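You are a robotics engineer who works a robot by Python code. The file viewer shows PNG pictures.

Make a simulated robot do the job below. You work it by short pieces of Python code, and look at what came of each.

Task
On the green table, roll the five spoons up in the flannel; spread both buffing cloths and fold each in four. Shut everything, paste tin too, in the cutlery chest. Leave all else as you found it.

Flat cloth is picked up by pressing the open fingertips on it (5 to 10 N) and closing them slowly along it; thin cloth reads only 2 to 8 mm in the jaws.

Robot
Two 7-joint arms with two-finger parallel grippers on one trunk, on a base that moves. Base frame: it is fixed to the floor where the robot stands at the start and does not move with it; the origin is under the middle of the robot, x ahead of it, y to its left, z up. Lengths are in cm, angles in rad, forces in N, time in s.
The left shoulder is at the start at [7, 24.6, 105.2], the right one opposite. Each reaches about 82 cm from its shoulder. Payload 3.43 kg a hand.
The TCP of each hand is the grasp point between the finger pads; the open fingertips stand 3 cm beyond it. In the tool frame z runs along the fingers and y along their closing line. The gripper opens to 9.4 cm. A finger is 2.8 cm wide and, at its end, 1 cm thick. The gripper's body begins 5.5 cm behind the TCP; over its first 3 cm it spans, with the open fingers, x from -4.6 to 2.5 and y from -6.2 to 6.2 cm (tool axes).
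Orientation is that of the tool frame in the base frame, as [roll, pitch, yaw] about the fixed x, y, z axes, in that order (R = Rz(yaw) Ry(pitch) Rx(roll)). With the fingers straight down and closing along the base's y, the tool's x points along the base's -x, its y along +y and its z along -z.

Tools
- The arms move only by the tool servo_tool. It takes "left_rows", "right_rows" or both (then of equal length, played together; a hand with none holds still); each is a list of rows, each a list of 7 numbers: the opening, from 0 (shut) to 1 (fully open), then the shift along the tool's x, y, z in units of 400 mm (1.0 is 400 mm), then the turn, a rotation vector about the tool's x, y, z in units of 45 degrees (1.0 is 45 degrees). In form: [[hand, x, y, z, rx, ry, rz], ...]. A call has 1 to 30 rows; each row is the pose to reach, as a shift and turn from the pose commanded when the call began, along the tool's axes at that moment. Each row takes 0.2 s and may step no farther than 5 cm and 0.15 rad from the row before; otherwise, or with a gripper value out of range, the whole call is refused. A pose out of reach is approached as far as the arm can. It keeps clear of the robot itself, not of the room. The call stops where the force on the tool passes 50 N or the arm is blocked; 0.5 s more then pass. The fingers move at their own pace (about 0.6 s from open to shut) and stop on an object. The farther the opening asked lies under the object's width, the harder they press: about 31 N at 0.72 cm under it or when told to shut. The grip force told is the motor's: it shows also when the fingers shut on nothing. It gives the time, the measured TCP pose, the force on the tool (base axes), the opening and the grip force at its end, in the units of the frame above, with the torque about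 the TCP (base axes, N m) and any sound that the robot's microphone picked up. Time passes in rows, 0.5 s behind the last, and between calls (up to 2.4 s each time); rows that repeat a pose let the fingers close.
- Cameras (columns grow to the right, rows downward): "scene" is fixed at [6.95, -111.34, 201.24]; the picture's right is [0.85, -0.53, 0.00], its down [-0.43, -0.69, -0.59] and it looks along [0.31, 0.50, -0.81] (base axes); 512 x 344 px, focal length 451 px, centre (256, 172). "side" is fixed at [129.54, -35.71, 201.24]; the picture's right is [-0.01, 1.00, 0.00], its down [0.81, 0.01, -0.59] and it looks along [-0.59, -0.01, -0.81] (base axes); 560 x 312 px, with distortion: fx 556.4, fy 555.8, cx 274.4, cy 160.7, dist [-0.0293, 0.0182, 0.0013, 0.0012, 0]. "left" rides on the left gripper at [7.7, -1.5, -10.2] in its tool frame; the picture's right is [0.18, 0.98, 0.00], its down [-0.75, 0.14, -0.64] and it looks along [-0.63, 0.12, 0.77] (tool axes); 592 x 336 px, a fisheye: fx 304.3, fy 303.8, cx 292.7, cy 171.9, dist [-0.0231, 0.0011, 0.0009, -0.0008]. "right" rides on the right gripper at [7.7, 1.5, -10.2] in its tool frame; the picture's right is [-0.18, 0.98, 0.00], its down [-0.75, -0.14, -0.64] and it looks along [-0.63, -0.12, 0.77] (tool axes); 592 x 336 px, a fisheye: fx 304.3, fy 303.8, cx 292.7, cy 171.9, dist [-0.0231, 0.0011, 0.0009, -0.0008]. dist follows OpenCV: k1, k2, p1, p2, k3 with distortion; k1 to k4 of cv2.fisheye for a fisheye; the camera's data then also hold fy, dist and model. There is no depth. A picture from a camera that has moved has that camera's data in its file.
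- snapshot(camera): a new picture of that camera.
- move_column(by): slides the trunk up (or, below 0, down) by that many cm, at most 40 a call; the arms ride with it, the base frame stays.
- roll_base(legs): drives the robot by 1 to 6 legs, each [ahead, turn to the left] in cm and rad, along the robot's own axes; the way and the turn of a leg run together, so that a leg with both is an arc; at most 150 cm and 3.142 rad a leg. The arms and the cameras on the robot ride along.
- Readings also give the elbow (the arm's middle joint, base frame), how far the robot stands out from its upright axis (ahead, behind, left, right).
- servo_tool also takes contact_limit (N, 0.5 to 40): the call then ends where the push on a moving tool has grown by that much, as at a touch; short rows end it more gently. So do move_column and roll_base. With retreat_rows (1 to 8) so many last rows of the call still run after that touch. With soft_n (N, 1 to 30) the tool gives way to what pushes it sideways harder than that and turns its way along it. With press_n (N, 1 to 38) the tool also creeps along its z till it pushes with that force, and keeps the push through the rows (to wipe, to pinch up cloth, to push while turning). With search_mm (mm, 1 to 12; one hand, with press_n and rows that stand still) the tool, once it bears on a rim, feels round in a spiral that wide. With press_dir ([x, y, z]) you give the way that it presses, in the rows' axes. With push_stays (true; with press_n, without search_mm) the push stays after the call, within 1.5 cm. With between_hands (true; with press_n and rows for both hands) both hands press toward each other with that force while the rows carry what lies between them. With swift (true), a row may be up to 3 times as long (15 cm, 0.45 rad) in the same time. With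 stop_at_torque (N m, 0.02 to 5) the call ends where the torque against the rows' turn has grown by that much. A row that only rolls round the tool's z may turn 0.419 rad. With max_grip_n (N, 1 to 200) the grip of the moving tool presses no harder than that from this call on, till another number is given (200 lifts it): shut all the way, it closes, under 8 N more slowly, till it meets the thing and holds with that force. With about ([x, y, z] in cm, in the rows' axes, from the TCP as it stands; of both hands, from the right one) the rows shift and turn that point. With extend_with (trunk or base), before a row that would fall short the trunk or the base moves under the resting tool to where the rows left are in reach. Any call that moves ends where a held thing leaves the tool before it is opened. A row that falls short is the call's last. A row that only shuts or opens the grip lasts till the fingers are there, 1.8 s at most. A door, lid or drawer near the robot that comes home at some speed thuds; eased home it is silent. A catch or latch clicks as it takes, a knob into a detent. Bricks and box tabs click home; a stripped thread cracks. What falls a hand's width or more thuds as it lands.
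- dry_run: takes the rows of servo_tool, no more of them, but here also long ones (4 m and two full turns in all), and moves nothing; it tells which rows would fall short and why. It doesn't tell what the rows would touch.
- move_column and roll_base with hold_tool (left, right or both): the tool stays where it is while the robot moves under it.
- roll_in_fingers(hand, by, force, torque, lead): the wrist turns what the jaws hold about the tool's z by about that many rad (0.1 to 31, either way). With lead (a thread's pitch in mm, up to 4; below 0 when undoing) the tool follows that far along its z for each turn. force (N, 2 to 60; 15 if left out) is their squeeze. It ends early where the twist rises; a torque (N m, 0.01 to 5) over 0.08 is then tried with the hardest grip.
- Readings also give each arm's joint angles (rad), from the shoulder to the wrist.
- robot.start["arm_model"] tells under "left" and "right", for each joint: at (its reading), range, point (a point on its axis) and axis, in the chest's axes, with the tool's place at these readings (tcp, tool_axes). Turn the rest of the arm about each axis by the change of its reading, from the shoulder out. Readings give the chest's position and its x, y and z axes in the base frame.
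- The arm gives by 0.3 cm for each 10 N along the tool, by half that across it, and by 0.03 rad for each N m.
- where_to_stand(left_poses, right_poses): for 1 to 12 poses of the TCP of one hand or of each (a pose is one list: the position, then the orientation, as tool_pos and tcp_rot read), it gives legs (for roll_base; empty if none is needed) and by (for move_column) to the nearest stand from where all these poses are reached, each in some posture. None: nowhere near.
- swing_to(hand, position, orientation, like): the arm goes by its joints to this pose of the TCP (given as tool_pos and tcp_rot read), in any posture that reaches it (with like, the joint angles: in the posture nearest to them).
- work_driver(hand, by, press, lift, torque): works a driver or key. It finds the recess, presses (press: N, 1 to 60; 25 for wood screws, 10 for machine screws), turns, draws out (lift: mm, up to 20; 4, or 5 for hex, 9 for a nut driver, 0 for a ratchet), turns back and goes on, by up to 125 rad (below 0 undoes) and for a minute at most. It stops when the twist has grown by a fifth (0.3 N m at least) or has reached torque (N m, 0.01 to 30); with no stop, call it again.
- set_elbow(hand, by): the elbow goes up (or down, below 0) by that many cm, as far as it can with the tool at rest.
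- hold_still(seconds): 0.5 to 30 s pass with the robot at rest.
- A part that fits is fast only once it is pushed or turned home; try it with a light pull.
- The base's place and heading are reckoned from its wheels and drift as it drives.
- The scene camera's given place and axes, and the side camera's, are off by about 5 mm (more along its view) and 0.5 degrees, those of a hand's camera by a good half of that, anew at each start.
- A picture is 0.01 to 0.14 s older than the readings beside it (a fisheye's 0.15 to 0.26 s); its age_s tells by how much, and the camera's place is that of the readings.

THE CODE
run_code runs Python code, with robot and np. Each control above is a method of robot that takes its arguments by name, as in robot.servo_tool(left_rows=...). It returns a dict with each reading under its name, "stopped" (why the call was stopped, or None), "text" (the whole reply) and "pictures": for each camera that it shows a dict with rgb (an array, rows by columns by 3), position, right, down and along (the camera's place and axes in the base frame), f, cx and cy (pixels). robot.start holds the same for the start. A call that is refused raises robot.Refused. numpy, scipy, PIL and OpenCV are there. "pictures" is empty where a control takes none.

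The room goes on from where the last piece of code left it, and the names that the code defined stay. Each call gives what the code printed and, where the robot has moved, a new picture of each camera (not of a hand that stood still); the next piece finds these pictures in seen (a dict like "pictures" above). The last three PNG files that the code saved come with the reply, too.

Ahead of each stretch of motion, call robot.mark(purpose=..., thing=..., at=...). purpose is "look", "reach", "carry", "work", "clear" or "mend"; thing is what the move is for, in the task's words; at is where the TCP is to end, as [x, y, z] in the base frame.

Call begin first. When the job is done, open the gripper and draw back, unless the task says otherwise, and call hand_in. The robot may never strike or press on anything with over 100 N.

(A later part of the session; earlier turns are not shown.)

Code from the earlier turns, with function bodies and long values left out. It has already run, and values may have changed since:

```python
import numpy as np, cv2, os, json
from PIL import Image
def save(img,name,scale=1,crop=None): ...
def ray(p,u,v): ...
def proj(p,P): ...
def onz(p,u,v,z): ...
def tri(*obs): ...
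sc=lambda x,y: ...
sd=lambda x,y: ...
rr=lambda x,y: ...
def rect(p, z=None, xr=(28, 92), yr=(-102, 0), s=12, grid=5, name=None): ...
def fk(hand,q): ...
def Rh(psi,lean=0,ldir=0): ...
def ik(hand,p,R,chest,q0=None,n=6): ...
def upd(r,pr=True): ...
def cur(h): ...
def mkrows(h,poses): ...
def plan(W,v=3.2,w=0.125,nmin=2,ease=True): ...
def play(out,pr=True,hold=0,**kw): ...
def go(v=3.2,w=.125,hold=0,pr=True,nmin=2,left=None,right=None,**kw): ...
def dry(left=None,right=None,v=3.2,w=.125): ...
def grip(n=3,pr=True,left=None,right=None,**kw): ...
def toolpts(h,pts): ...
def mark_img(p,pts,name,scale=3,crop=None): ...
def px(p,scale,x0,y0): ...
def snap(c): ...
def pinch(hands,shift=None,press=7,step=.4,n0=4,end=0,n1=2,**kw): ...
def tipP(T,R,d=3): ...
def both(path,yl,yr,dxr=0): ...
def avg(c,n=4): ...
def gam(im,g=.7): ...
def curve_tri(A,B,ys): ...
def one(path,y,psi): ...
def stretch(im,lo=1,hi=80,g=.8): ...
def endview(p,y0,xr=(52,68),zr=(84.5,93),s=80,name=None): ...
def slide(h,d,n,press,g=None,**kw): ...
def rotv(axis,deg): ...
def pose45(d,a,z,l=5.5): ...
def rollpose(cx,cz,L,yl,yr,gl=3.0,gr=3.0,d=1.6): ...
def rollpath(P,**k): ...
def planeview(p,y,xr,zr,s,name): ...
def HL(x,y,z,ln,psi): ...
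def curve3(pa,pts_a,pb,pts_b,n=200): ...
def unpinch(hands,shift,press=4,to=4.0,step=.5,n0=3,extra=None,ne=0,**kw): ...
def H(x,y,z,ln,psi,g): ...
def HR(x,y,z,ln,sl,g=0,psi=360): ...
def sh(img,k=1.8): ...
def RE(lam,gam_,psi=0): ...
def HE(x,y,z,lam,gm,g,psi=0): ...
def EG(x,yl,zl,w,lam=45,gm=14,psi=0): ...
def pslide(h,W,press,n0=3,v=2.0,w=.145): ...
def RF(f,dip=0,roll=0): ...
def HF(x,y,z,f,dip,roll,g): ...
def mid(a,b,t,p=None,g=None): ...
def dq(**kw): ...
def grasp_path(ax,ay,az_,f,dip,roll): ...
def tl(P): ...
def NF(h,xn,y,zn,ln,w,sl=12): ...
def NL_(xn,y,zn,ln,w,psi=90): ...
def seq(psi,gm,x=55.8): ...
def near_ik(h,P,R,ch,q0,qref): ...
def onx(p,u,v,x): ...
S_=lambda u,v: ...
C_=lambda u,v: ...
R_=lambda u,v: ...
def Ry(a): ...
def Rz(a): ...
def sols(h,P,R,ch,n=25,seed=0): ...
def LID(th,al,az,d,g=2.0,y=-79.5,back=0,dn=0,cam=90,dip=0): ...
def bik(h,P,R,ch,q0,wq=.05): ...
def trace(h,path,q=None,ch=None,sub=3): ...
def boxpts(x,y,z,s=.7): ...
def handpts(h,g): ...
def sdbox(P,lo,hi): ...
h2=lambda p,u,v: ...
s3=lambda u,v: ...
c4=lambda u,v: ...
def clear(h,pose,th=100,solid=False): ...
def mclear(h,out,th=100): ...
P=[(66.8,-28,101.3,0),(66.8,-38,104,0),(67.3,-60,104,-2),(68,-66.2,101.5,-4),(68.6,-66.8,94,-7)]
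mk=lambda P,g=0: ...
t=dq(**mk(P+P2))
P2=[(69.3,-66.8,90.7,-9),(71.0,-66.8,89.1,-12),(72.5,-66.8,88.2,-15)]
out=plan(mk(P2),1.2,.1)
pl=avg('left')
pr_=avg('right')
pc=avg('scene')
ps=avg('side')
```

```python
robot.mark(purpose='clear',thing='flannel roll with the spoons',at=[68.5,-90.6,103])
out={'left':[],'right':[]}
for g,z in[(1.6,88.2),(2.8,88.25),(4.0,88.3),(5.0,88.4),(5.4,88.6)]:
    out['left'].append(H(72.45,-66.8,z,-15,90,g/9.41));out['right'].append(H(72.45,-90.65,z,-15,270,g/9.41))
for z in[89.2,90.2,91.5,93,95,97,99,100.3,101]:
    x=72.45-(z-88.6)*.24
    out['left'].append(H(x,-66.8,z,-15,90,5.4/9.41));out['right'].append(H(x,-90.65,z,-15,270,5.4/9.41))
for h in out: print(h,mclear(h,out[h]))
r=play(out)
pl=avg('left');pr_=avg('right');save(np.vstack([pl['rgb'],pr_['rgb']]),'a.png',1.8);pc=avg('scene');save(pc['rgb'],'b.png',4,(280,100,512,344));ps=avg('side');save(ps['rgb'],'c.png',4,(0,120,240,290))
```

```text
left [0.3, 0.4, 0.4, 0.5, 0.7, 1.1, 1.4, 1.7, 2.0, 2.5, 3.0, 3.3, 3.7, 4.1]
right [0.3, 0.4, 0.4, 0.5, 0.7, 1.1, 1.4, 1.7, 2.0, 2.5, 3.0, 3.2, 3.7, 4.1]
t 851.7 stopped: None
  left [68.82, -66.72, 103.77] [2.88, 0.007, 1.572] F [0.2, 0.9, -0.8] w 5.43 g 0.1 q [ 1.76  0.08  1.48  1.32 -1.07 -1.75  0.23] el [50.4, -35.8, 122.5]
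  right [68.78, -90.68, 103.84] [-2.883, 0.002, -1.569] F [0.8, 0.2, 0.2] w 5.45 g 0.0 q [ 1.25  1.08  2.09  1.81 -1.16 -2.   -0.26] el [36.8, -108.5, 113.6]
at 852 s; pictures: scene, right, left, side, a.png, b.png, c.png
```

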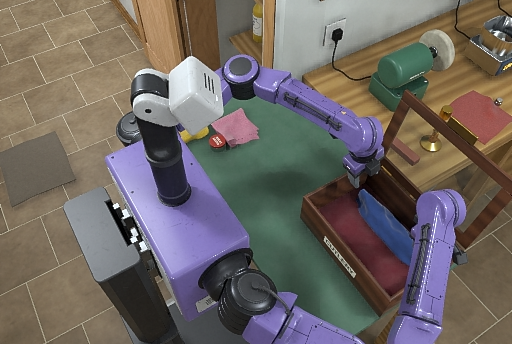

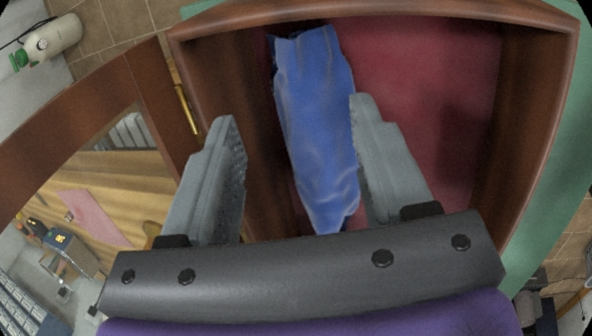

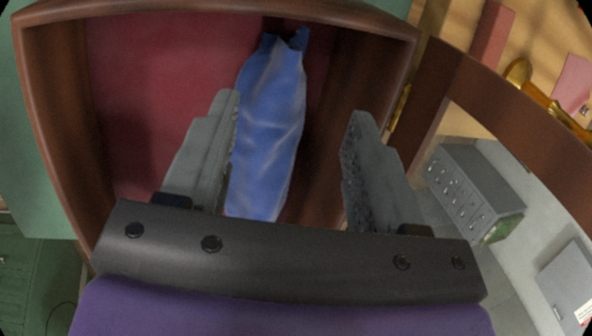

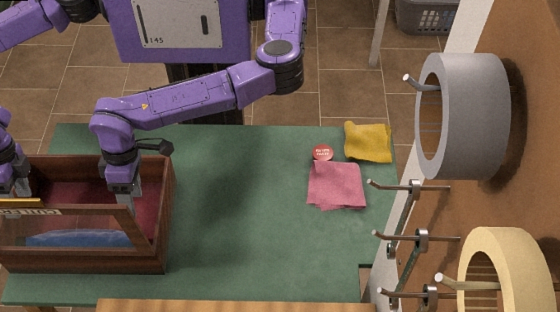

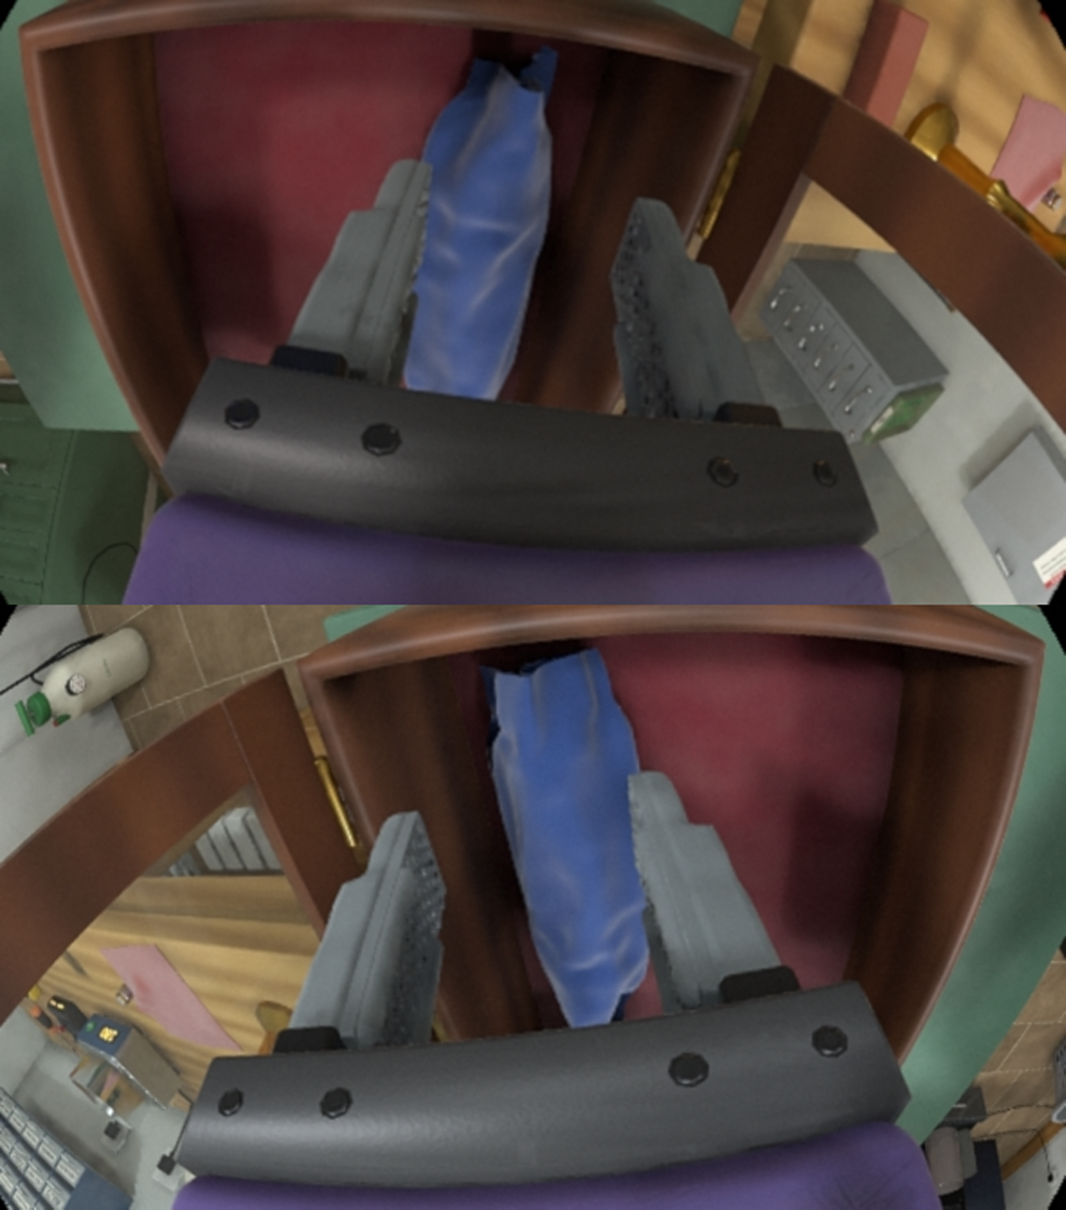

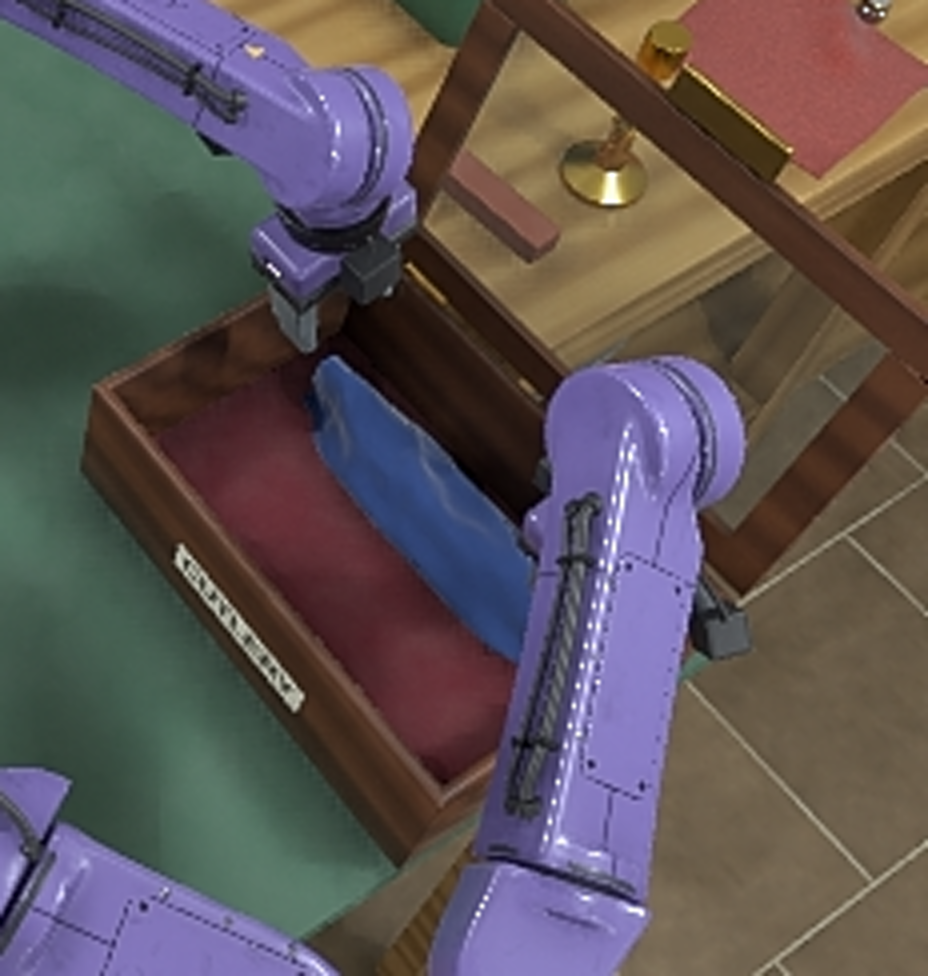

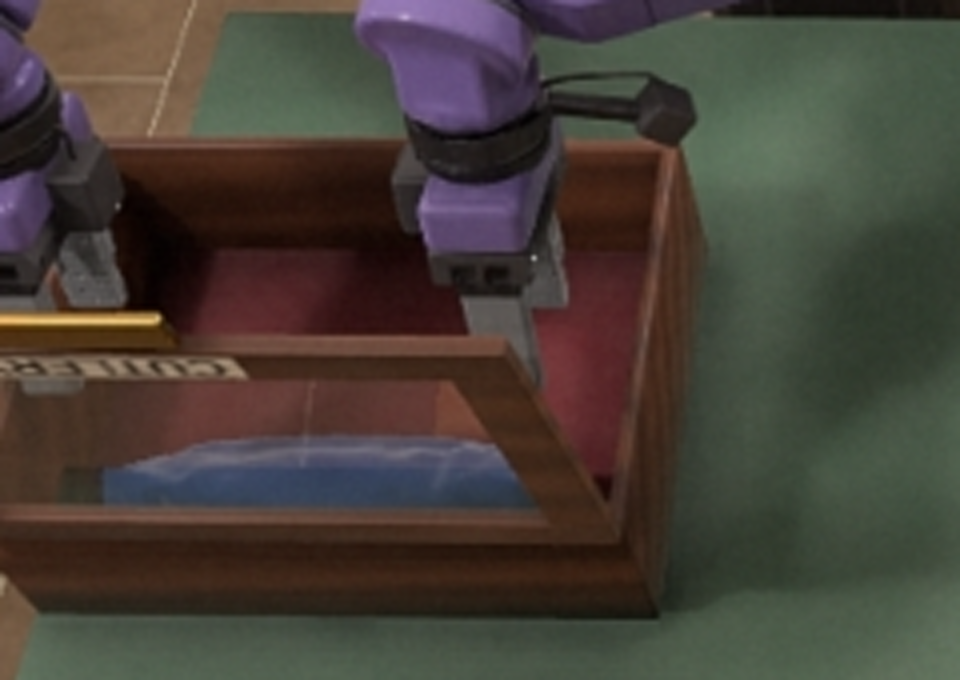

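```python
plR=pl;prR=pr_
Image.fromarray(np.hstack([rect(pl,88.0,(52,79),(-97,-60),16,2),rect(pr_,88.0,(52,79),(-97,-60),16,2)])).save('a.png')
rect(ps,86.8,(32,66),(-34,0),26,2,'b.png')
save(sh(ps['rgb']),'c.png',8,(295,110,410,220))
```

```text
at 852 s; pictures: a.png, b.png, c.png
```

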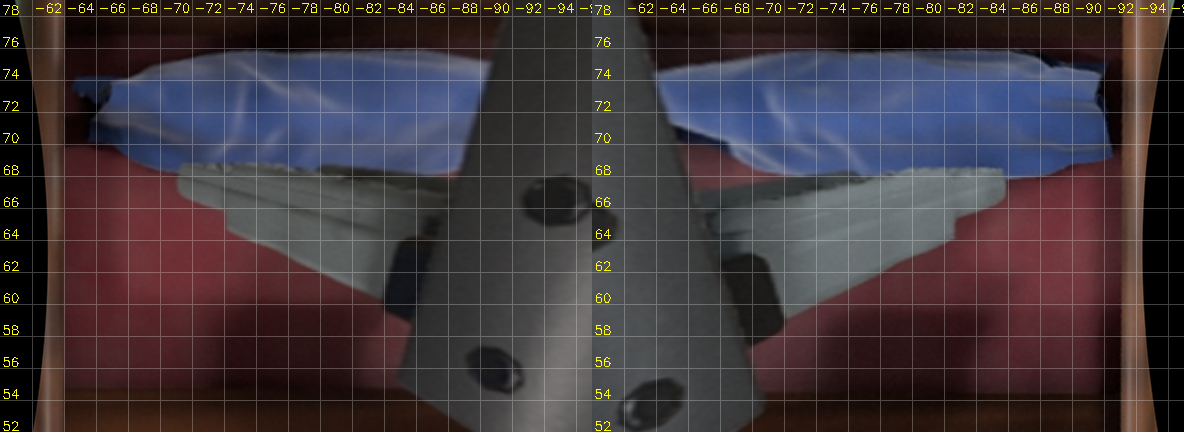

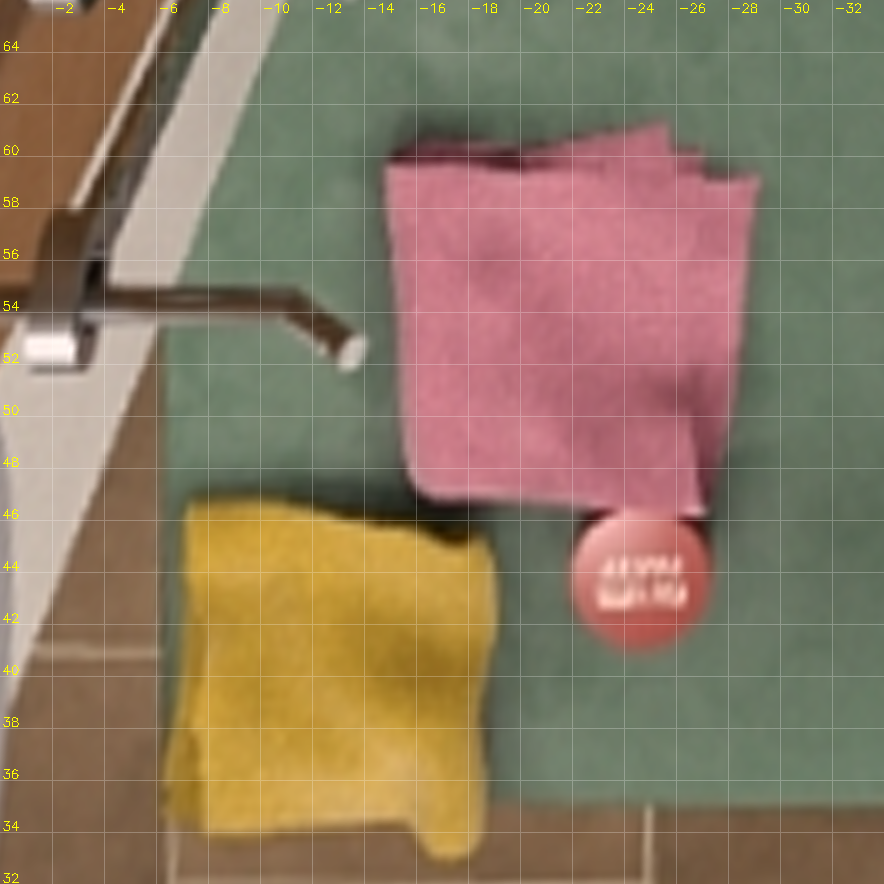

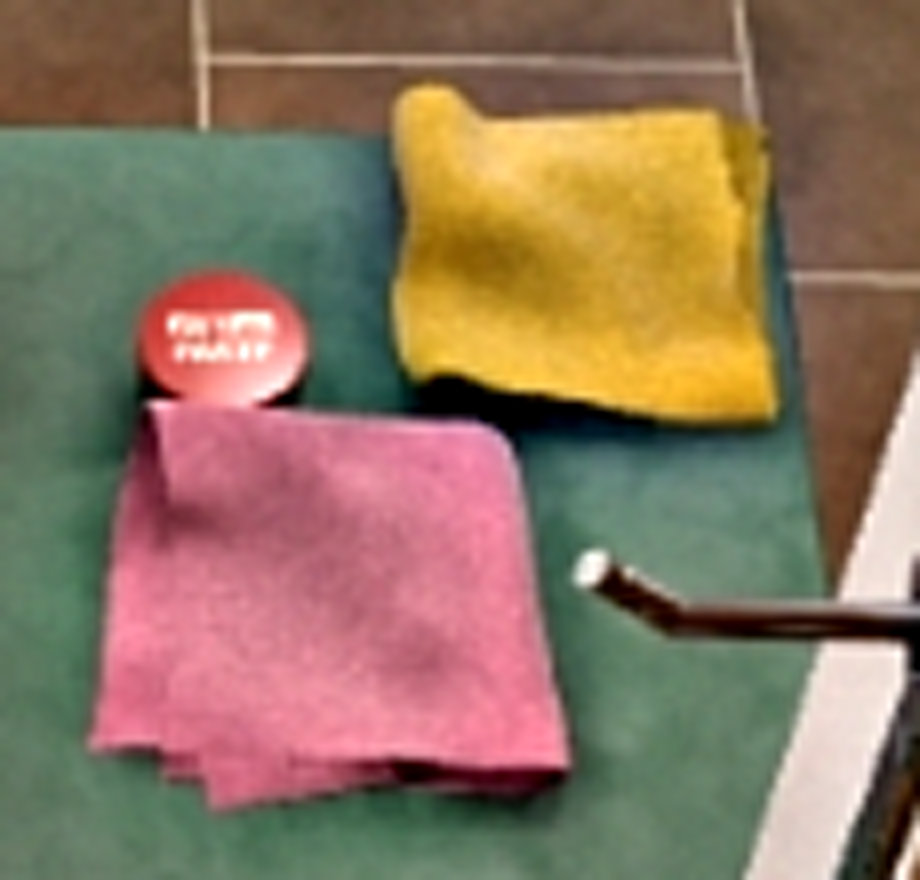

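```python
Lw=[H(64,-55,102.5,-9,105,5),H(52,-32,100,-2,145,4),H(43,-15.5,95.5,0,174,3.2),H(41.6,-12.5,92,0,180,3)]
Rw=[H(68.3,-94,103,-12,270,6.3),H(66,-99.5,105.5,-6,270,8),H(64,-103.5,107,-1,270,9.2),H(63.5,-104.5,107.2,0,270,9.4)]
out=plan({'left':Lw,'right':Rw},4.0,.14)
for h in out: print(h,len(out[h]),min(mclear(h,out[h])))
t=dq(left=Lw,right=Rw,v=4.0,w=.14);print(t)
if 'every row is in reach' in t:
    robot.mark(purpose='reach',thing='yellow buffing cloth',at=[41.6,-12.5,90])
    r=go(left=Lw,right=Rw,v=4.0,w=.14)
    pl=avg('left');pr_=avg('right');save(pl['rgb'],'a.png',2);save(pr_['rgb'],'b.png',2);rect(pl,87,(32,54),(-24,0),36,2,'c.png')
```

```text
left 18 3.3
right 18 3.9
every row is in reach
t 855.9 stopped: None
  left [41.82, -12.31, 95.32] [3.136, -0.003, 3.136] F [-0.2, -0.1, 0.7] w 3.04 g 0.0 q [ 2.04  2.23  1.16  2.34 -1.03 -2.17  0.91] el [8.8, -10.1, 109.2]
  right [63.46, -104.53, 110.21] [-3.142, -0.002, -1.571] F [0.5, 0.5, 0.2] w 9.25 g 0.0 q [ 1.46  1.25  2.04  1.58 -0.61 -2.52 -0.27] el [32.7, -110.9, 117.3]
at 856 s; pictures: scene, right, left, side, a.png, b.png, c.png
```

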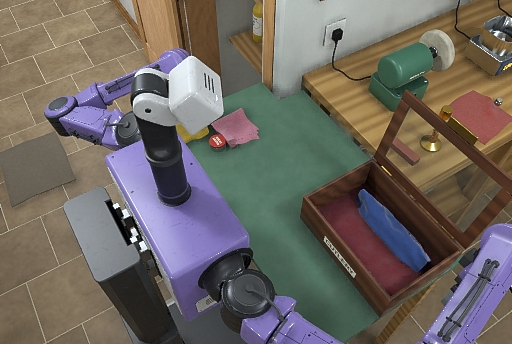

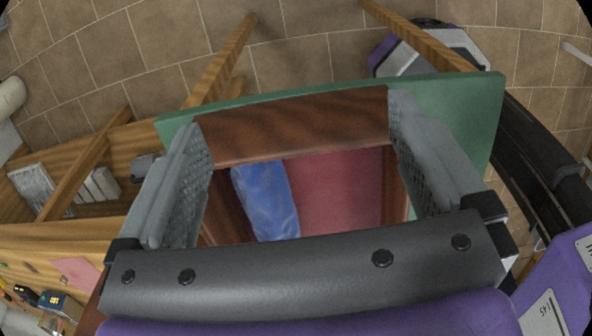

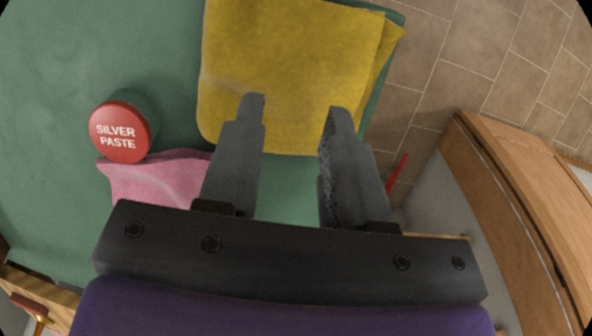

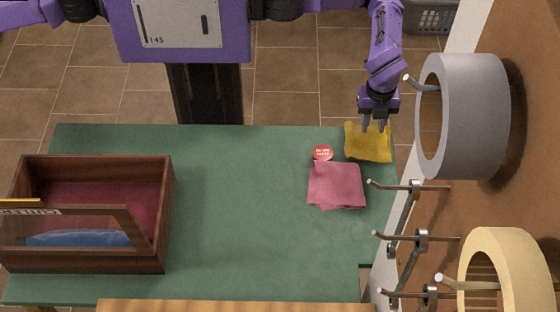

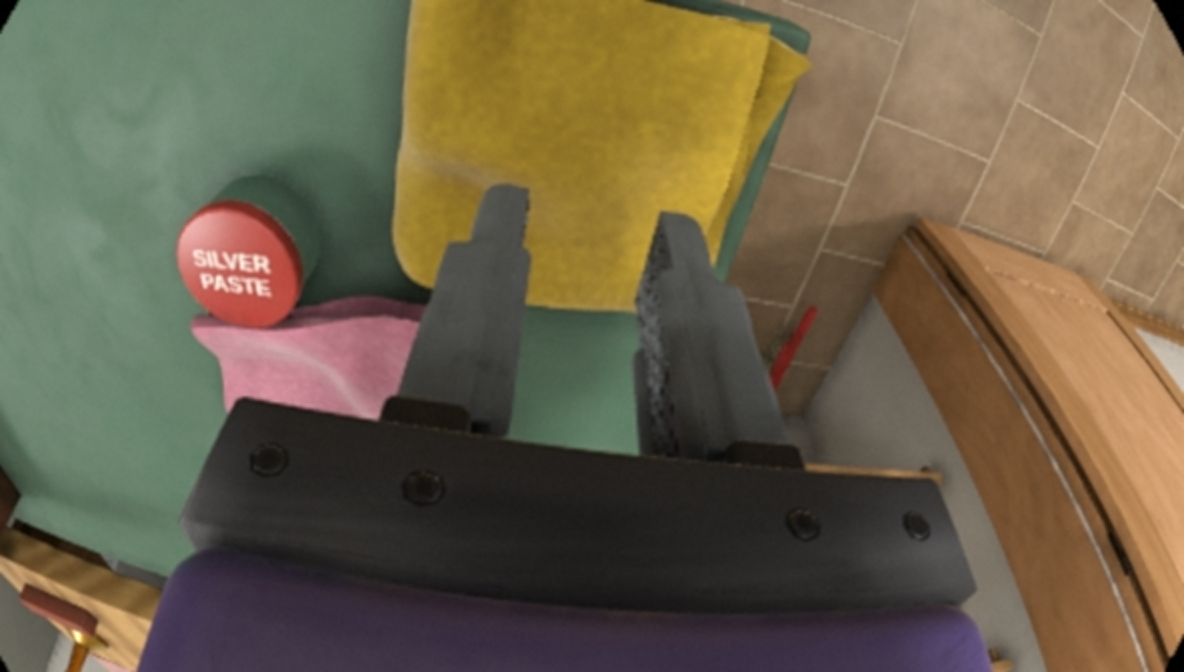

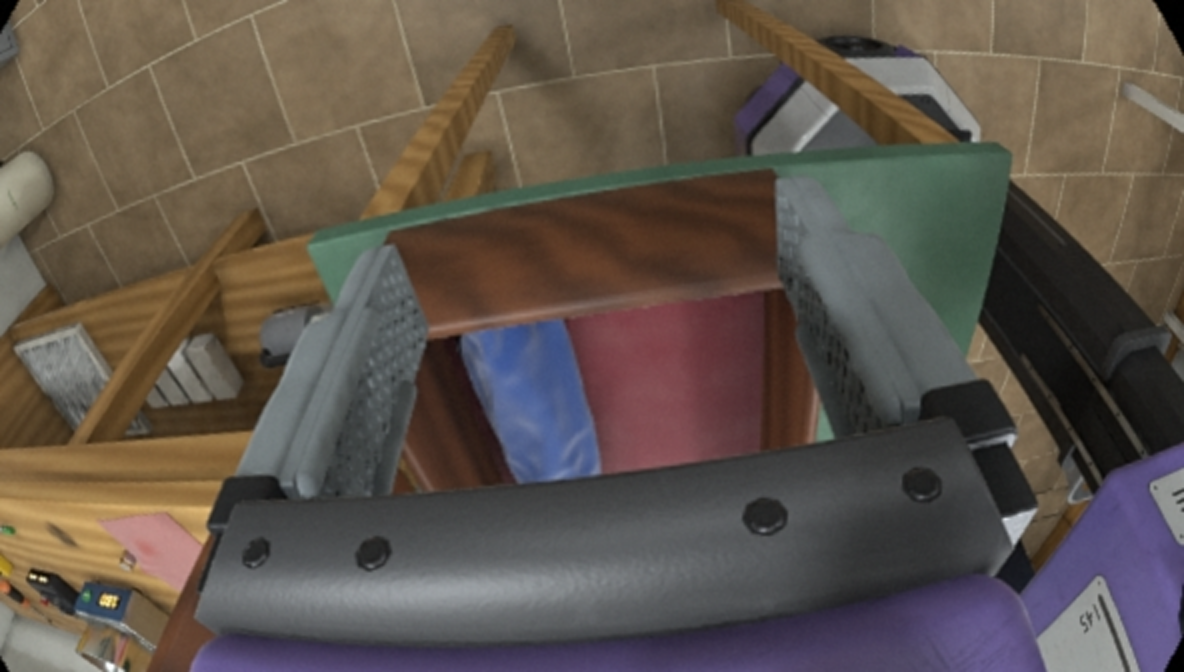

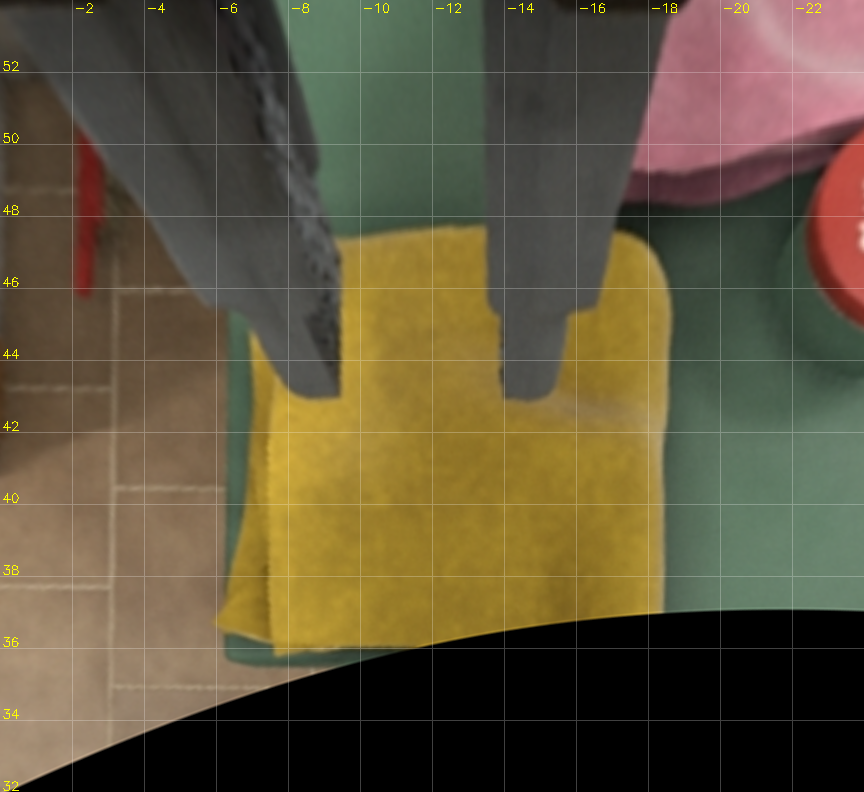

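```python
plY0=pl;psY0=avg('side')
r=go(left=[H(41.8,-13.8,89.8,0,180,5.4),H(41.8,-14.0,87.1,0,180,5.4)],v=1.5)
robot.mark(purpose='work',thing='yellow buffing cloth',at=[41.8,-9.8,89.8])
p0,_=cur('left');z=p0[2]-3
r=pslide('left',[H(41.8,-9.8,z,0,180,5.4)],3.5,n0=3,v=.9)
pl=avg('left');save(pl['rgb'],'a.png',2);ps=avg('side');save(np.hstack([sh(psY0['rgb'])[100:190,320:420],sh(ps['rgb'])[100:190,320:420]]),'b.png',6);rect(pl,86.7,(32,54),(-24,0),36,2,'c.png')
```

```text
t 857.7 stopped: None
  left [41.84, -14.01, 90.12] [-3.14, 0.0, -3.138] F [-0.6, -0.2, 1.3] w 5.43 g 0.1 q [ 2.09  2.27  0.95  2.34 -1.26 -2.03  0.86] el [8.4, -10.9, 107.4]
  right [63.48, -104.5, 110.2] [-3.142, -0.002, -1.571] F [0.5, 0.7, 0.3] w 9.25 g 0.1 q [ 1.46  1.25  2.04  1.58 -0.61 -2.52 -0.27] el [32.7, -110.9, 117.3]
10 rows
t 860.1 stopped: None
  left [41.78, -9.88, 89.63] [-3.14, 0.002, -3.138] F [-0.4, -0.8, 1.6] w 5.43 g 0.0 q [ 2.1   2.28  0.98  2.23 -1.26 -2.02  0.72] el [8.2, -11.1, 107.2]
  right [63.46, -104.51, 110.2] [-3.142, -0.002, -1.571] F [0.5, 0.6, 0.2] w 9.25 g 0.1 q [ 1.46  1.25  2.04  1.58 -0.61 -2.52 -0.27] el [32.7, -110.9, 117.3]
at 860 s; pictures: scene, left, side, a.png, b.png, c.png
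```

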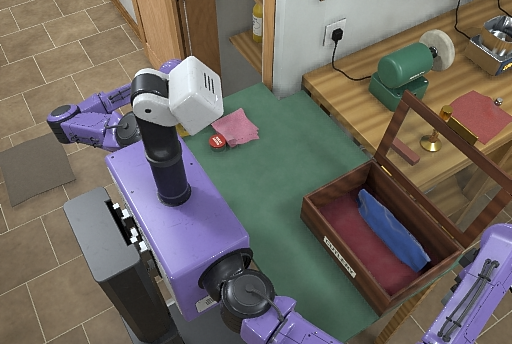

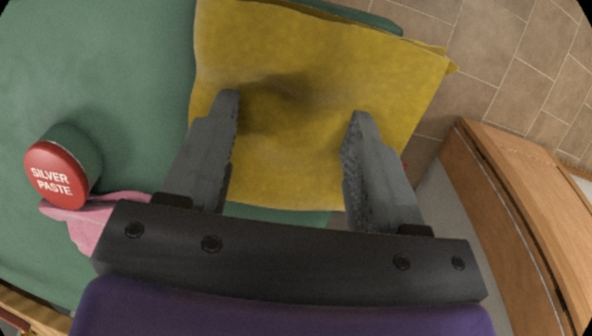

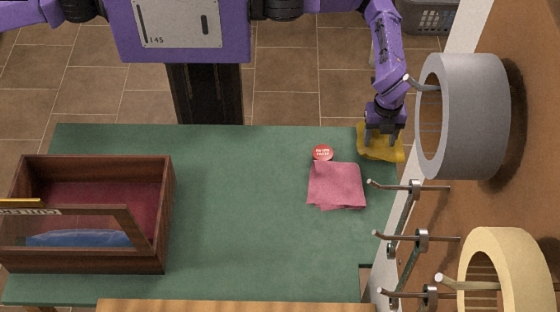

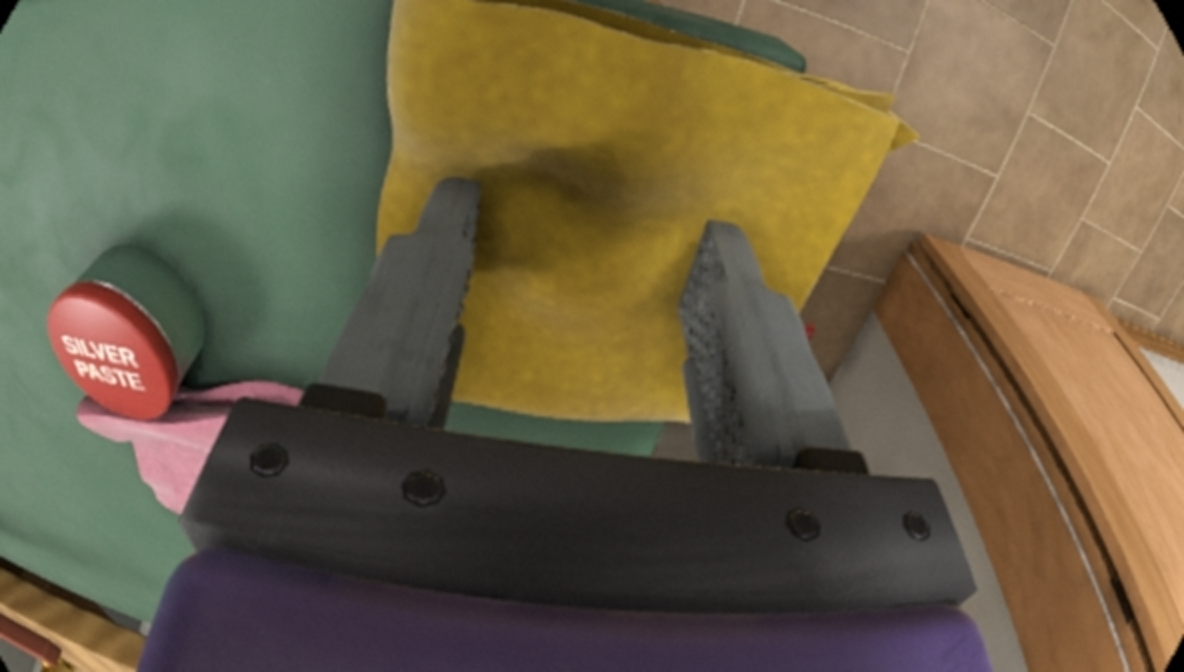

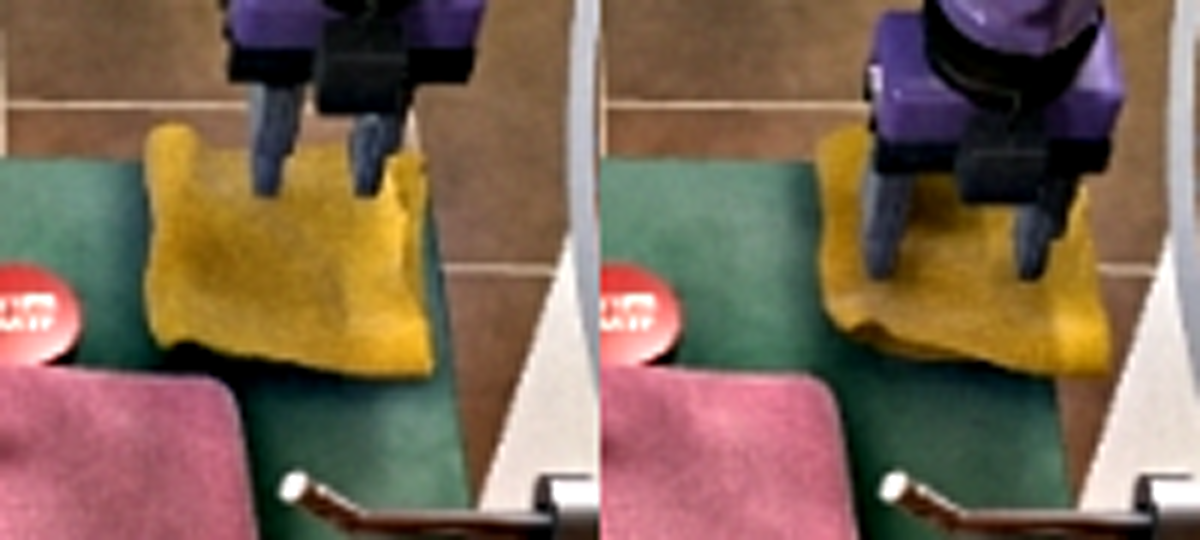

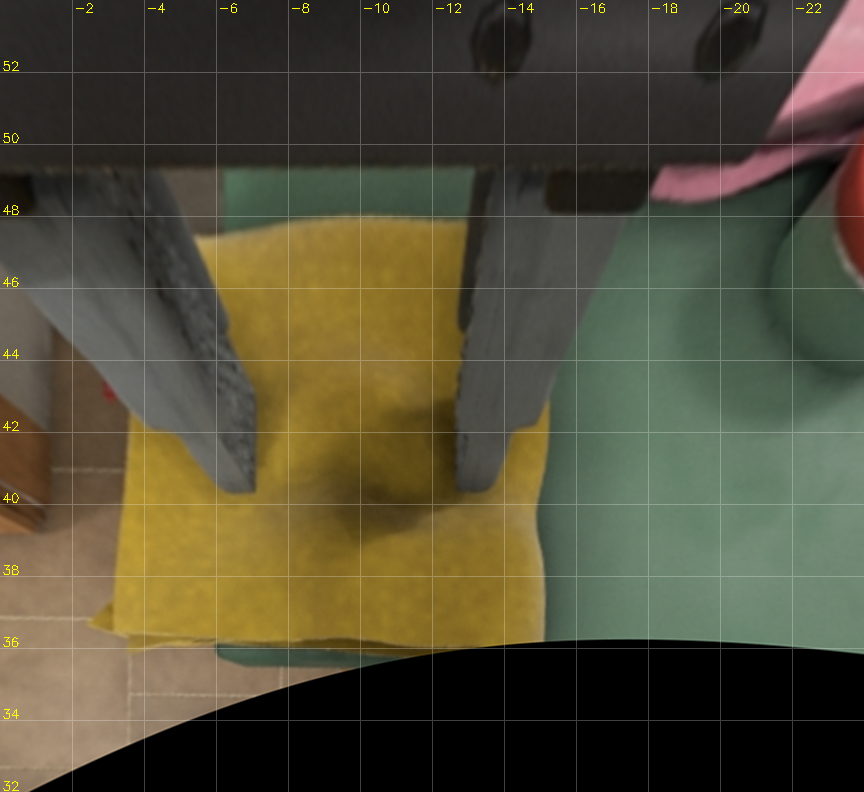

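```python
x=41.8
SW=[H(x,-9.0,89.6,0,180,6.0),HE(x,-5.6,90.6,18,0,7.2,180),EG(x,0.3,85.5,8.4,38,0,180),EG(x,-0.6,82.0,8.8,50,0,180),EG(x,-3.0,81.2,8.8,54,0,180),EG(x,-5.1,81.5,8.8,55,0,180)]
t=dq(left=SW,v=2.5,w=.14);print(t)
for P,R,g in plan({'left':SW},2.5,.14)['left']:
    T=P+3*R[:,2];w=g*9.41;s=np.sign(R[1,1]);print((T+s*R[:,1]*w/2)[1:].round(1),(T-s*R[:,1]*w/2)[1:].round(1),end=' | ')
if 'every row is in reach' in t:
    p0,_=cur('left');z=p0[2]-3
    r=pslide('left',[H(x,-9.15,z,0,180,5.4)],3.5,n0=1,v=.5)
    plY1=avg('left')
    robot.mark(purpose='reach',thing='yellow buffing cloth',at=[float(a) for a in EG(x,-5.4,87,0,55,0,180)[0]])
    r=go(left=SW,v=2.5,w=.14)
    pl=avg('left');save(pl['rgb'],'a.png',2);ps=avg('side');save(sh(ps['rgb'])[90:190,320:450],'b.png',7);rect(plY1,86.7,(32,54),(-24,0),36,2,'c.png')
```

```text
every row is in reach
[-6.9 88. ] [-12.5  88. ] | [-5.9 89.6] [-12.   89.7] | [-4.4 89.7] [-10.9  90.7] | [-2.5 89.6] [-9.3 91.5] | [-1.1 88.8] [-8.  91.9] | [ 0.1 87.1] [-6.7 91.3] | [ 0.2 85.2] [-6.3 90.5] | [-0.3 82.7] [-6.3 89.1] | [-2.  81.3] [-7.4 88.3] | [-4.1 81.3] [-9.2 88.4] | [-5.1 81.5] [-10.1  88.7] | 4 rows
t 861.3 stopped: None
  left [41.85, -9.13, 89.5] [-3.14, 0.0, 3.136] F [-0.8, -0.8, 2.3] w 5.43 g 0.1 q [ 2.11  2.28  0.98  2.2  -1.27 -2.01  0.69] el [8.4, -11.1, 107.19]
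  right [63.47, -104.52, 110.2] [-3.142, -0.002, -1.571] F [0.6, 0.9, 0.3] w 9.25 g 0.0 q [ 1.46  1.25  2.04  1.58 -0.61 -2.52 -0.27] el [32.7, -110.9, 117.3]
t 864.0 stopped: None
  left [41.79, -5.1, 86.85] [-2.187, 0.0, 3.14] F [0.0, -0.5, 0.0] w 8.83 g 0.0 q [ 2.23  1.98  0.66  1.32 -0.16 -2.2   0.2 ] el [15.8, -7.5, 109.2]
  right [63.48, -104.48, 110.2] [-3.142, -0.002, -1.571] F [0.7, 0.3, -0.1] w 9.25 g 0.0 q [ 1.46  1.25  2.04  1.58 -0.6  -2.52 -0.27] el [32.8, -110.8, 117.3]
at 864 s; pictures: scene, left, side, a.png, b.png, c.png
```

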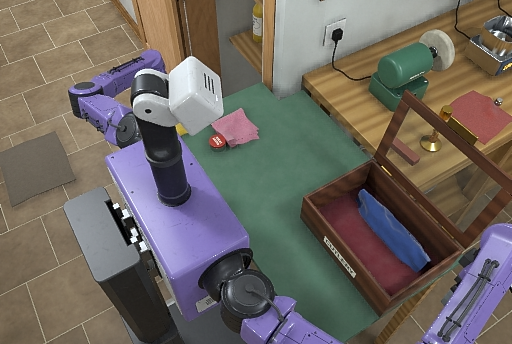

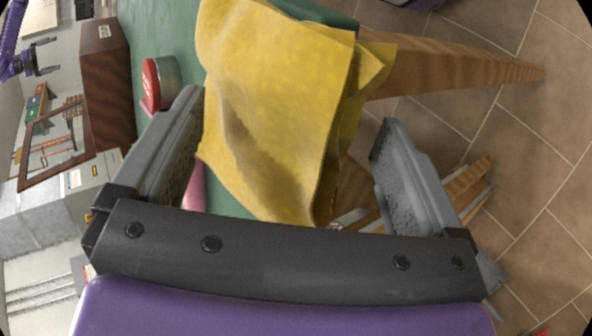

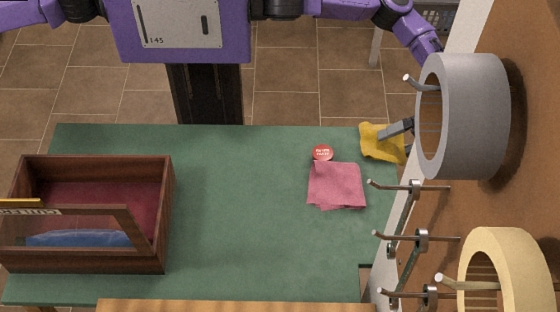

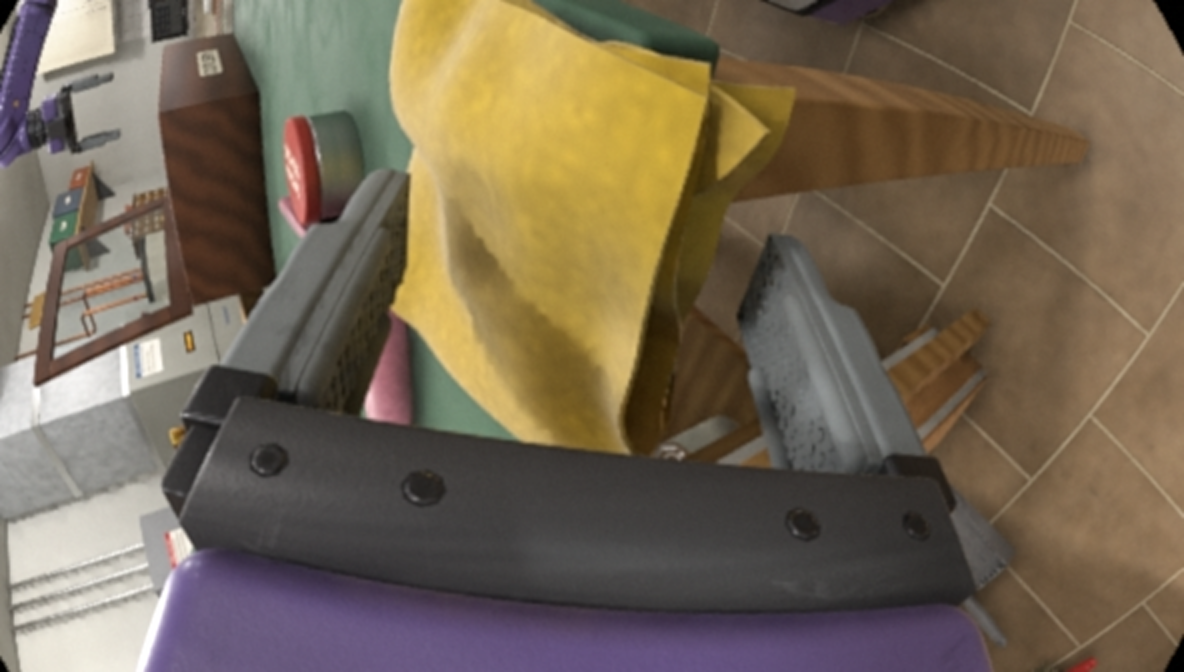

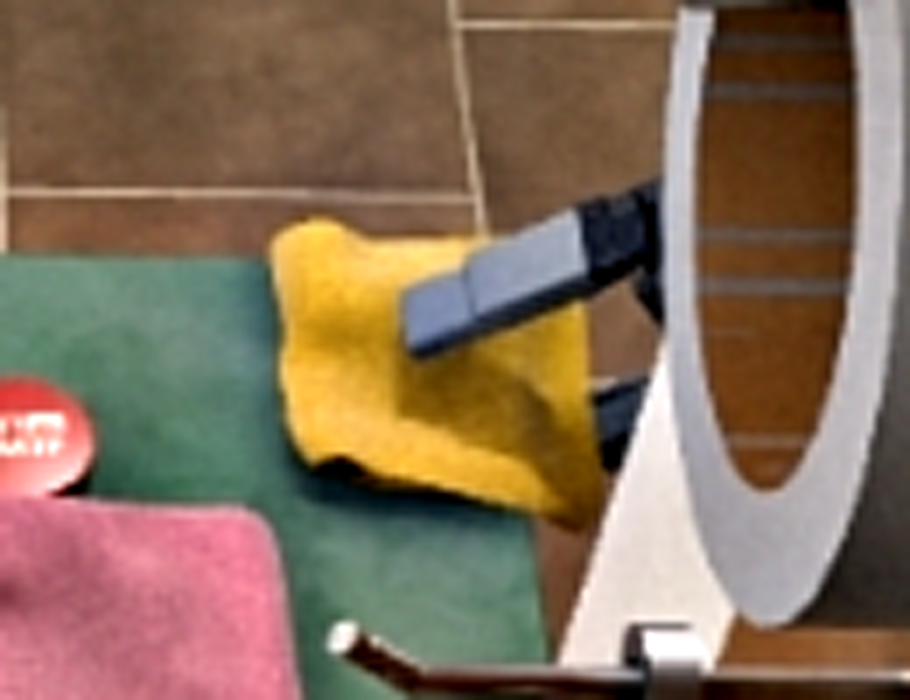

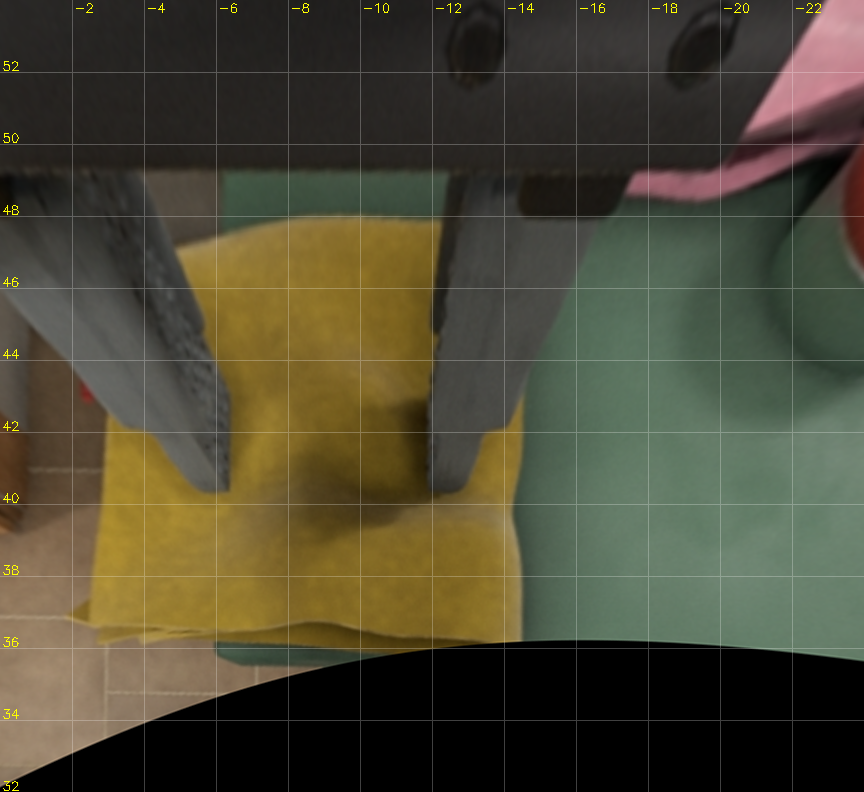

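```python
o=np.array(pl['position']);print(o)
def hemyz(p,u,v,L,e=(-5.85,86.2)):
    o,d=ray(p,u/2-.25,v/2-.25);a=d[1:]@d[1:];oc=o[1:]-np.array(e);b=oc@d[1:];D=b*b-a*(oc@oc-L*L)
    if D<0: return 'miss',round(float(np.sqrt(oc@oc-b*b/a)),2),(o+d*(-b/a)).round(1)
    return [(o+d*t).round(1) for t in((-b-np.sqrt(D))/a,(-b+np.sqrt(D))/a)]
for nm,pts in dict(top=[(708,97),(675,215),(655,285),(632,390)],second=[(768,133),(695,197),(680,270),(675,340)],bottom=[(795,88),(775,160),(722,222),(712,270),(692,310),(672,390)]).items():
    for u,v in pts: print(nm,(u,v),hemyz(pl,u,v,3.0))
print(onz(pl,717/2,45/2,86.07).round(2))
save(sh(pl['rgb']),'a.png',5,(270,10,450,240))
```

```text
[34.03  2.39 93.92]
top (708, 97) [array([36.1, -3.1, 87.4]), array([37.4, -6.6, 83.3])]
top (675, 215) [array([38. , -3.1, 87.4]), array([40.6, -6.6, 83.3])]
top (655, 285) [array([39.4, -3.1, 87.4]), array([42.7, -6.6, 83.3])]
top (632, 390) [array([41.8, -3. , 87.2]), array([46.4, -6.2, 83.2])]
second (768, 133) [array([36.5, -2.9, 86.1]), array([37.4, -4.6, 83.5])]
second (695, 197) [array([37.7, -3. , 87.2]), array([39.8, -6.2, 83.2])]
second (680, 270) [array([39.1, -3. , 87. ]), array([41.9, -6. , 83.2])]
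second (675, 340) [array([40.6, -2.9, 86.6]), array([43.7, -5.3, 83.2])]
bottom (795, 88) [array([35.8, -2.9, 85.7]), array([36.2, -4.2, 83.7])]
bottom (775, 160) [array([37.1, -2.9, 85.6]), array([37.7, -4. , 83.8])]
bottom (722, 222) [array([38.1, -2.9, 86.5]), array([39.9, -5.2, 83.3])]
bottom (712, 270) [array([39.1, -2.9, 86.3]), array([41.1, -4.9, 83.3])]
bottom (692, 310) [array([40. , -2.9, 86.5]), array([42.5, -5.1, 83.3])]
bottom (672, 390) [array([42.1, -2.9, 86.2]), array([45. , -4.7, 83.4])]
[35.58 -4.37 86.07]
at 864 s; pictures: a.png
```

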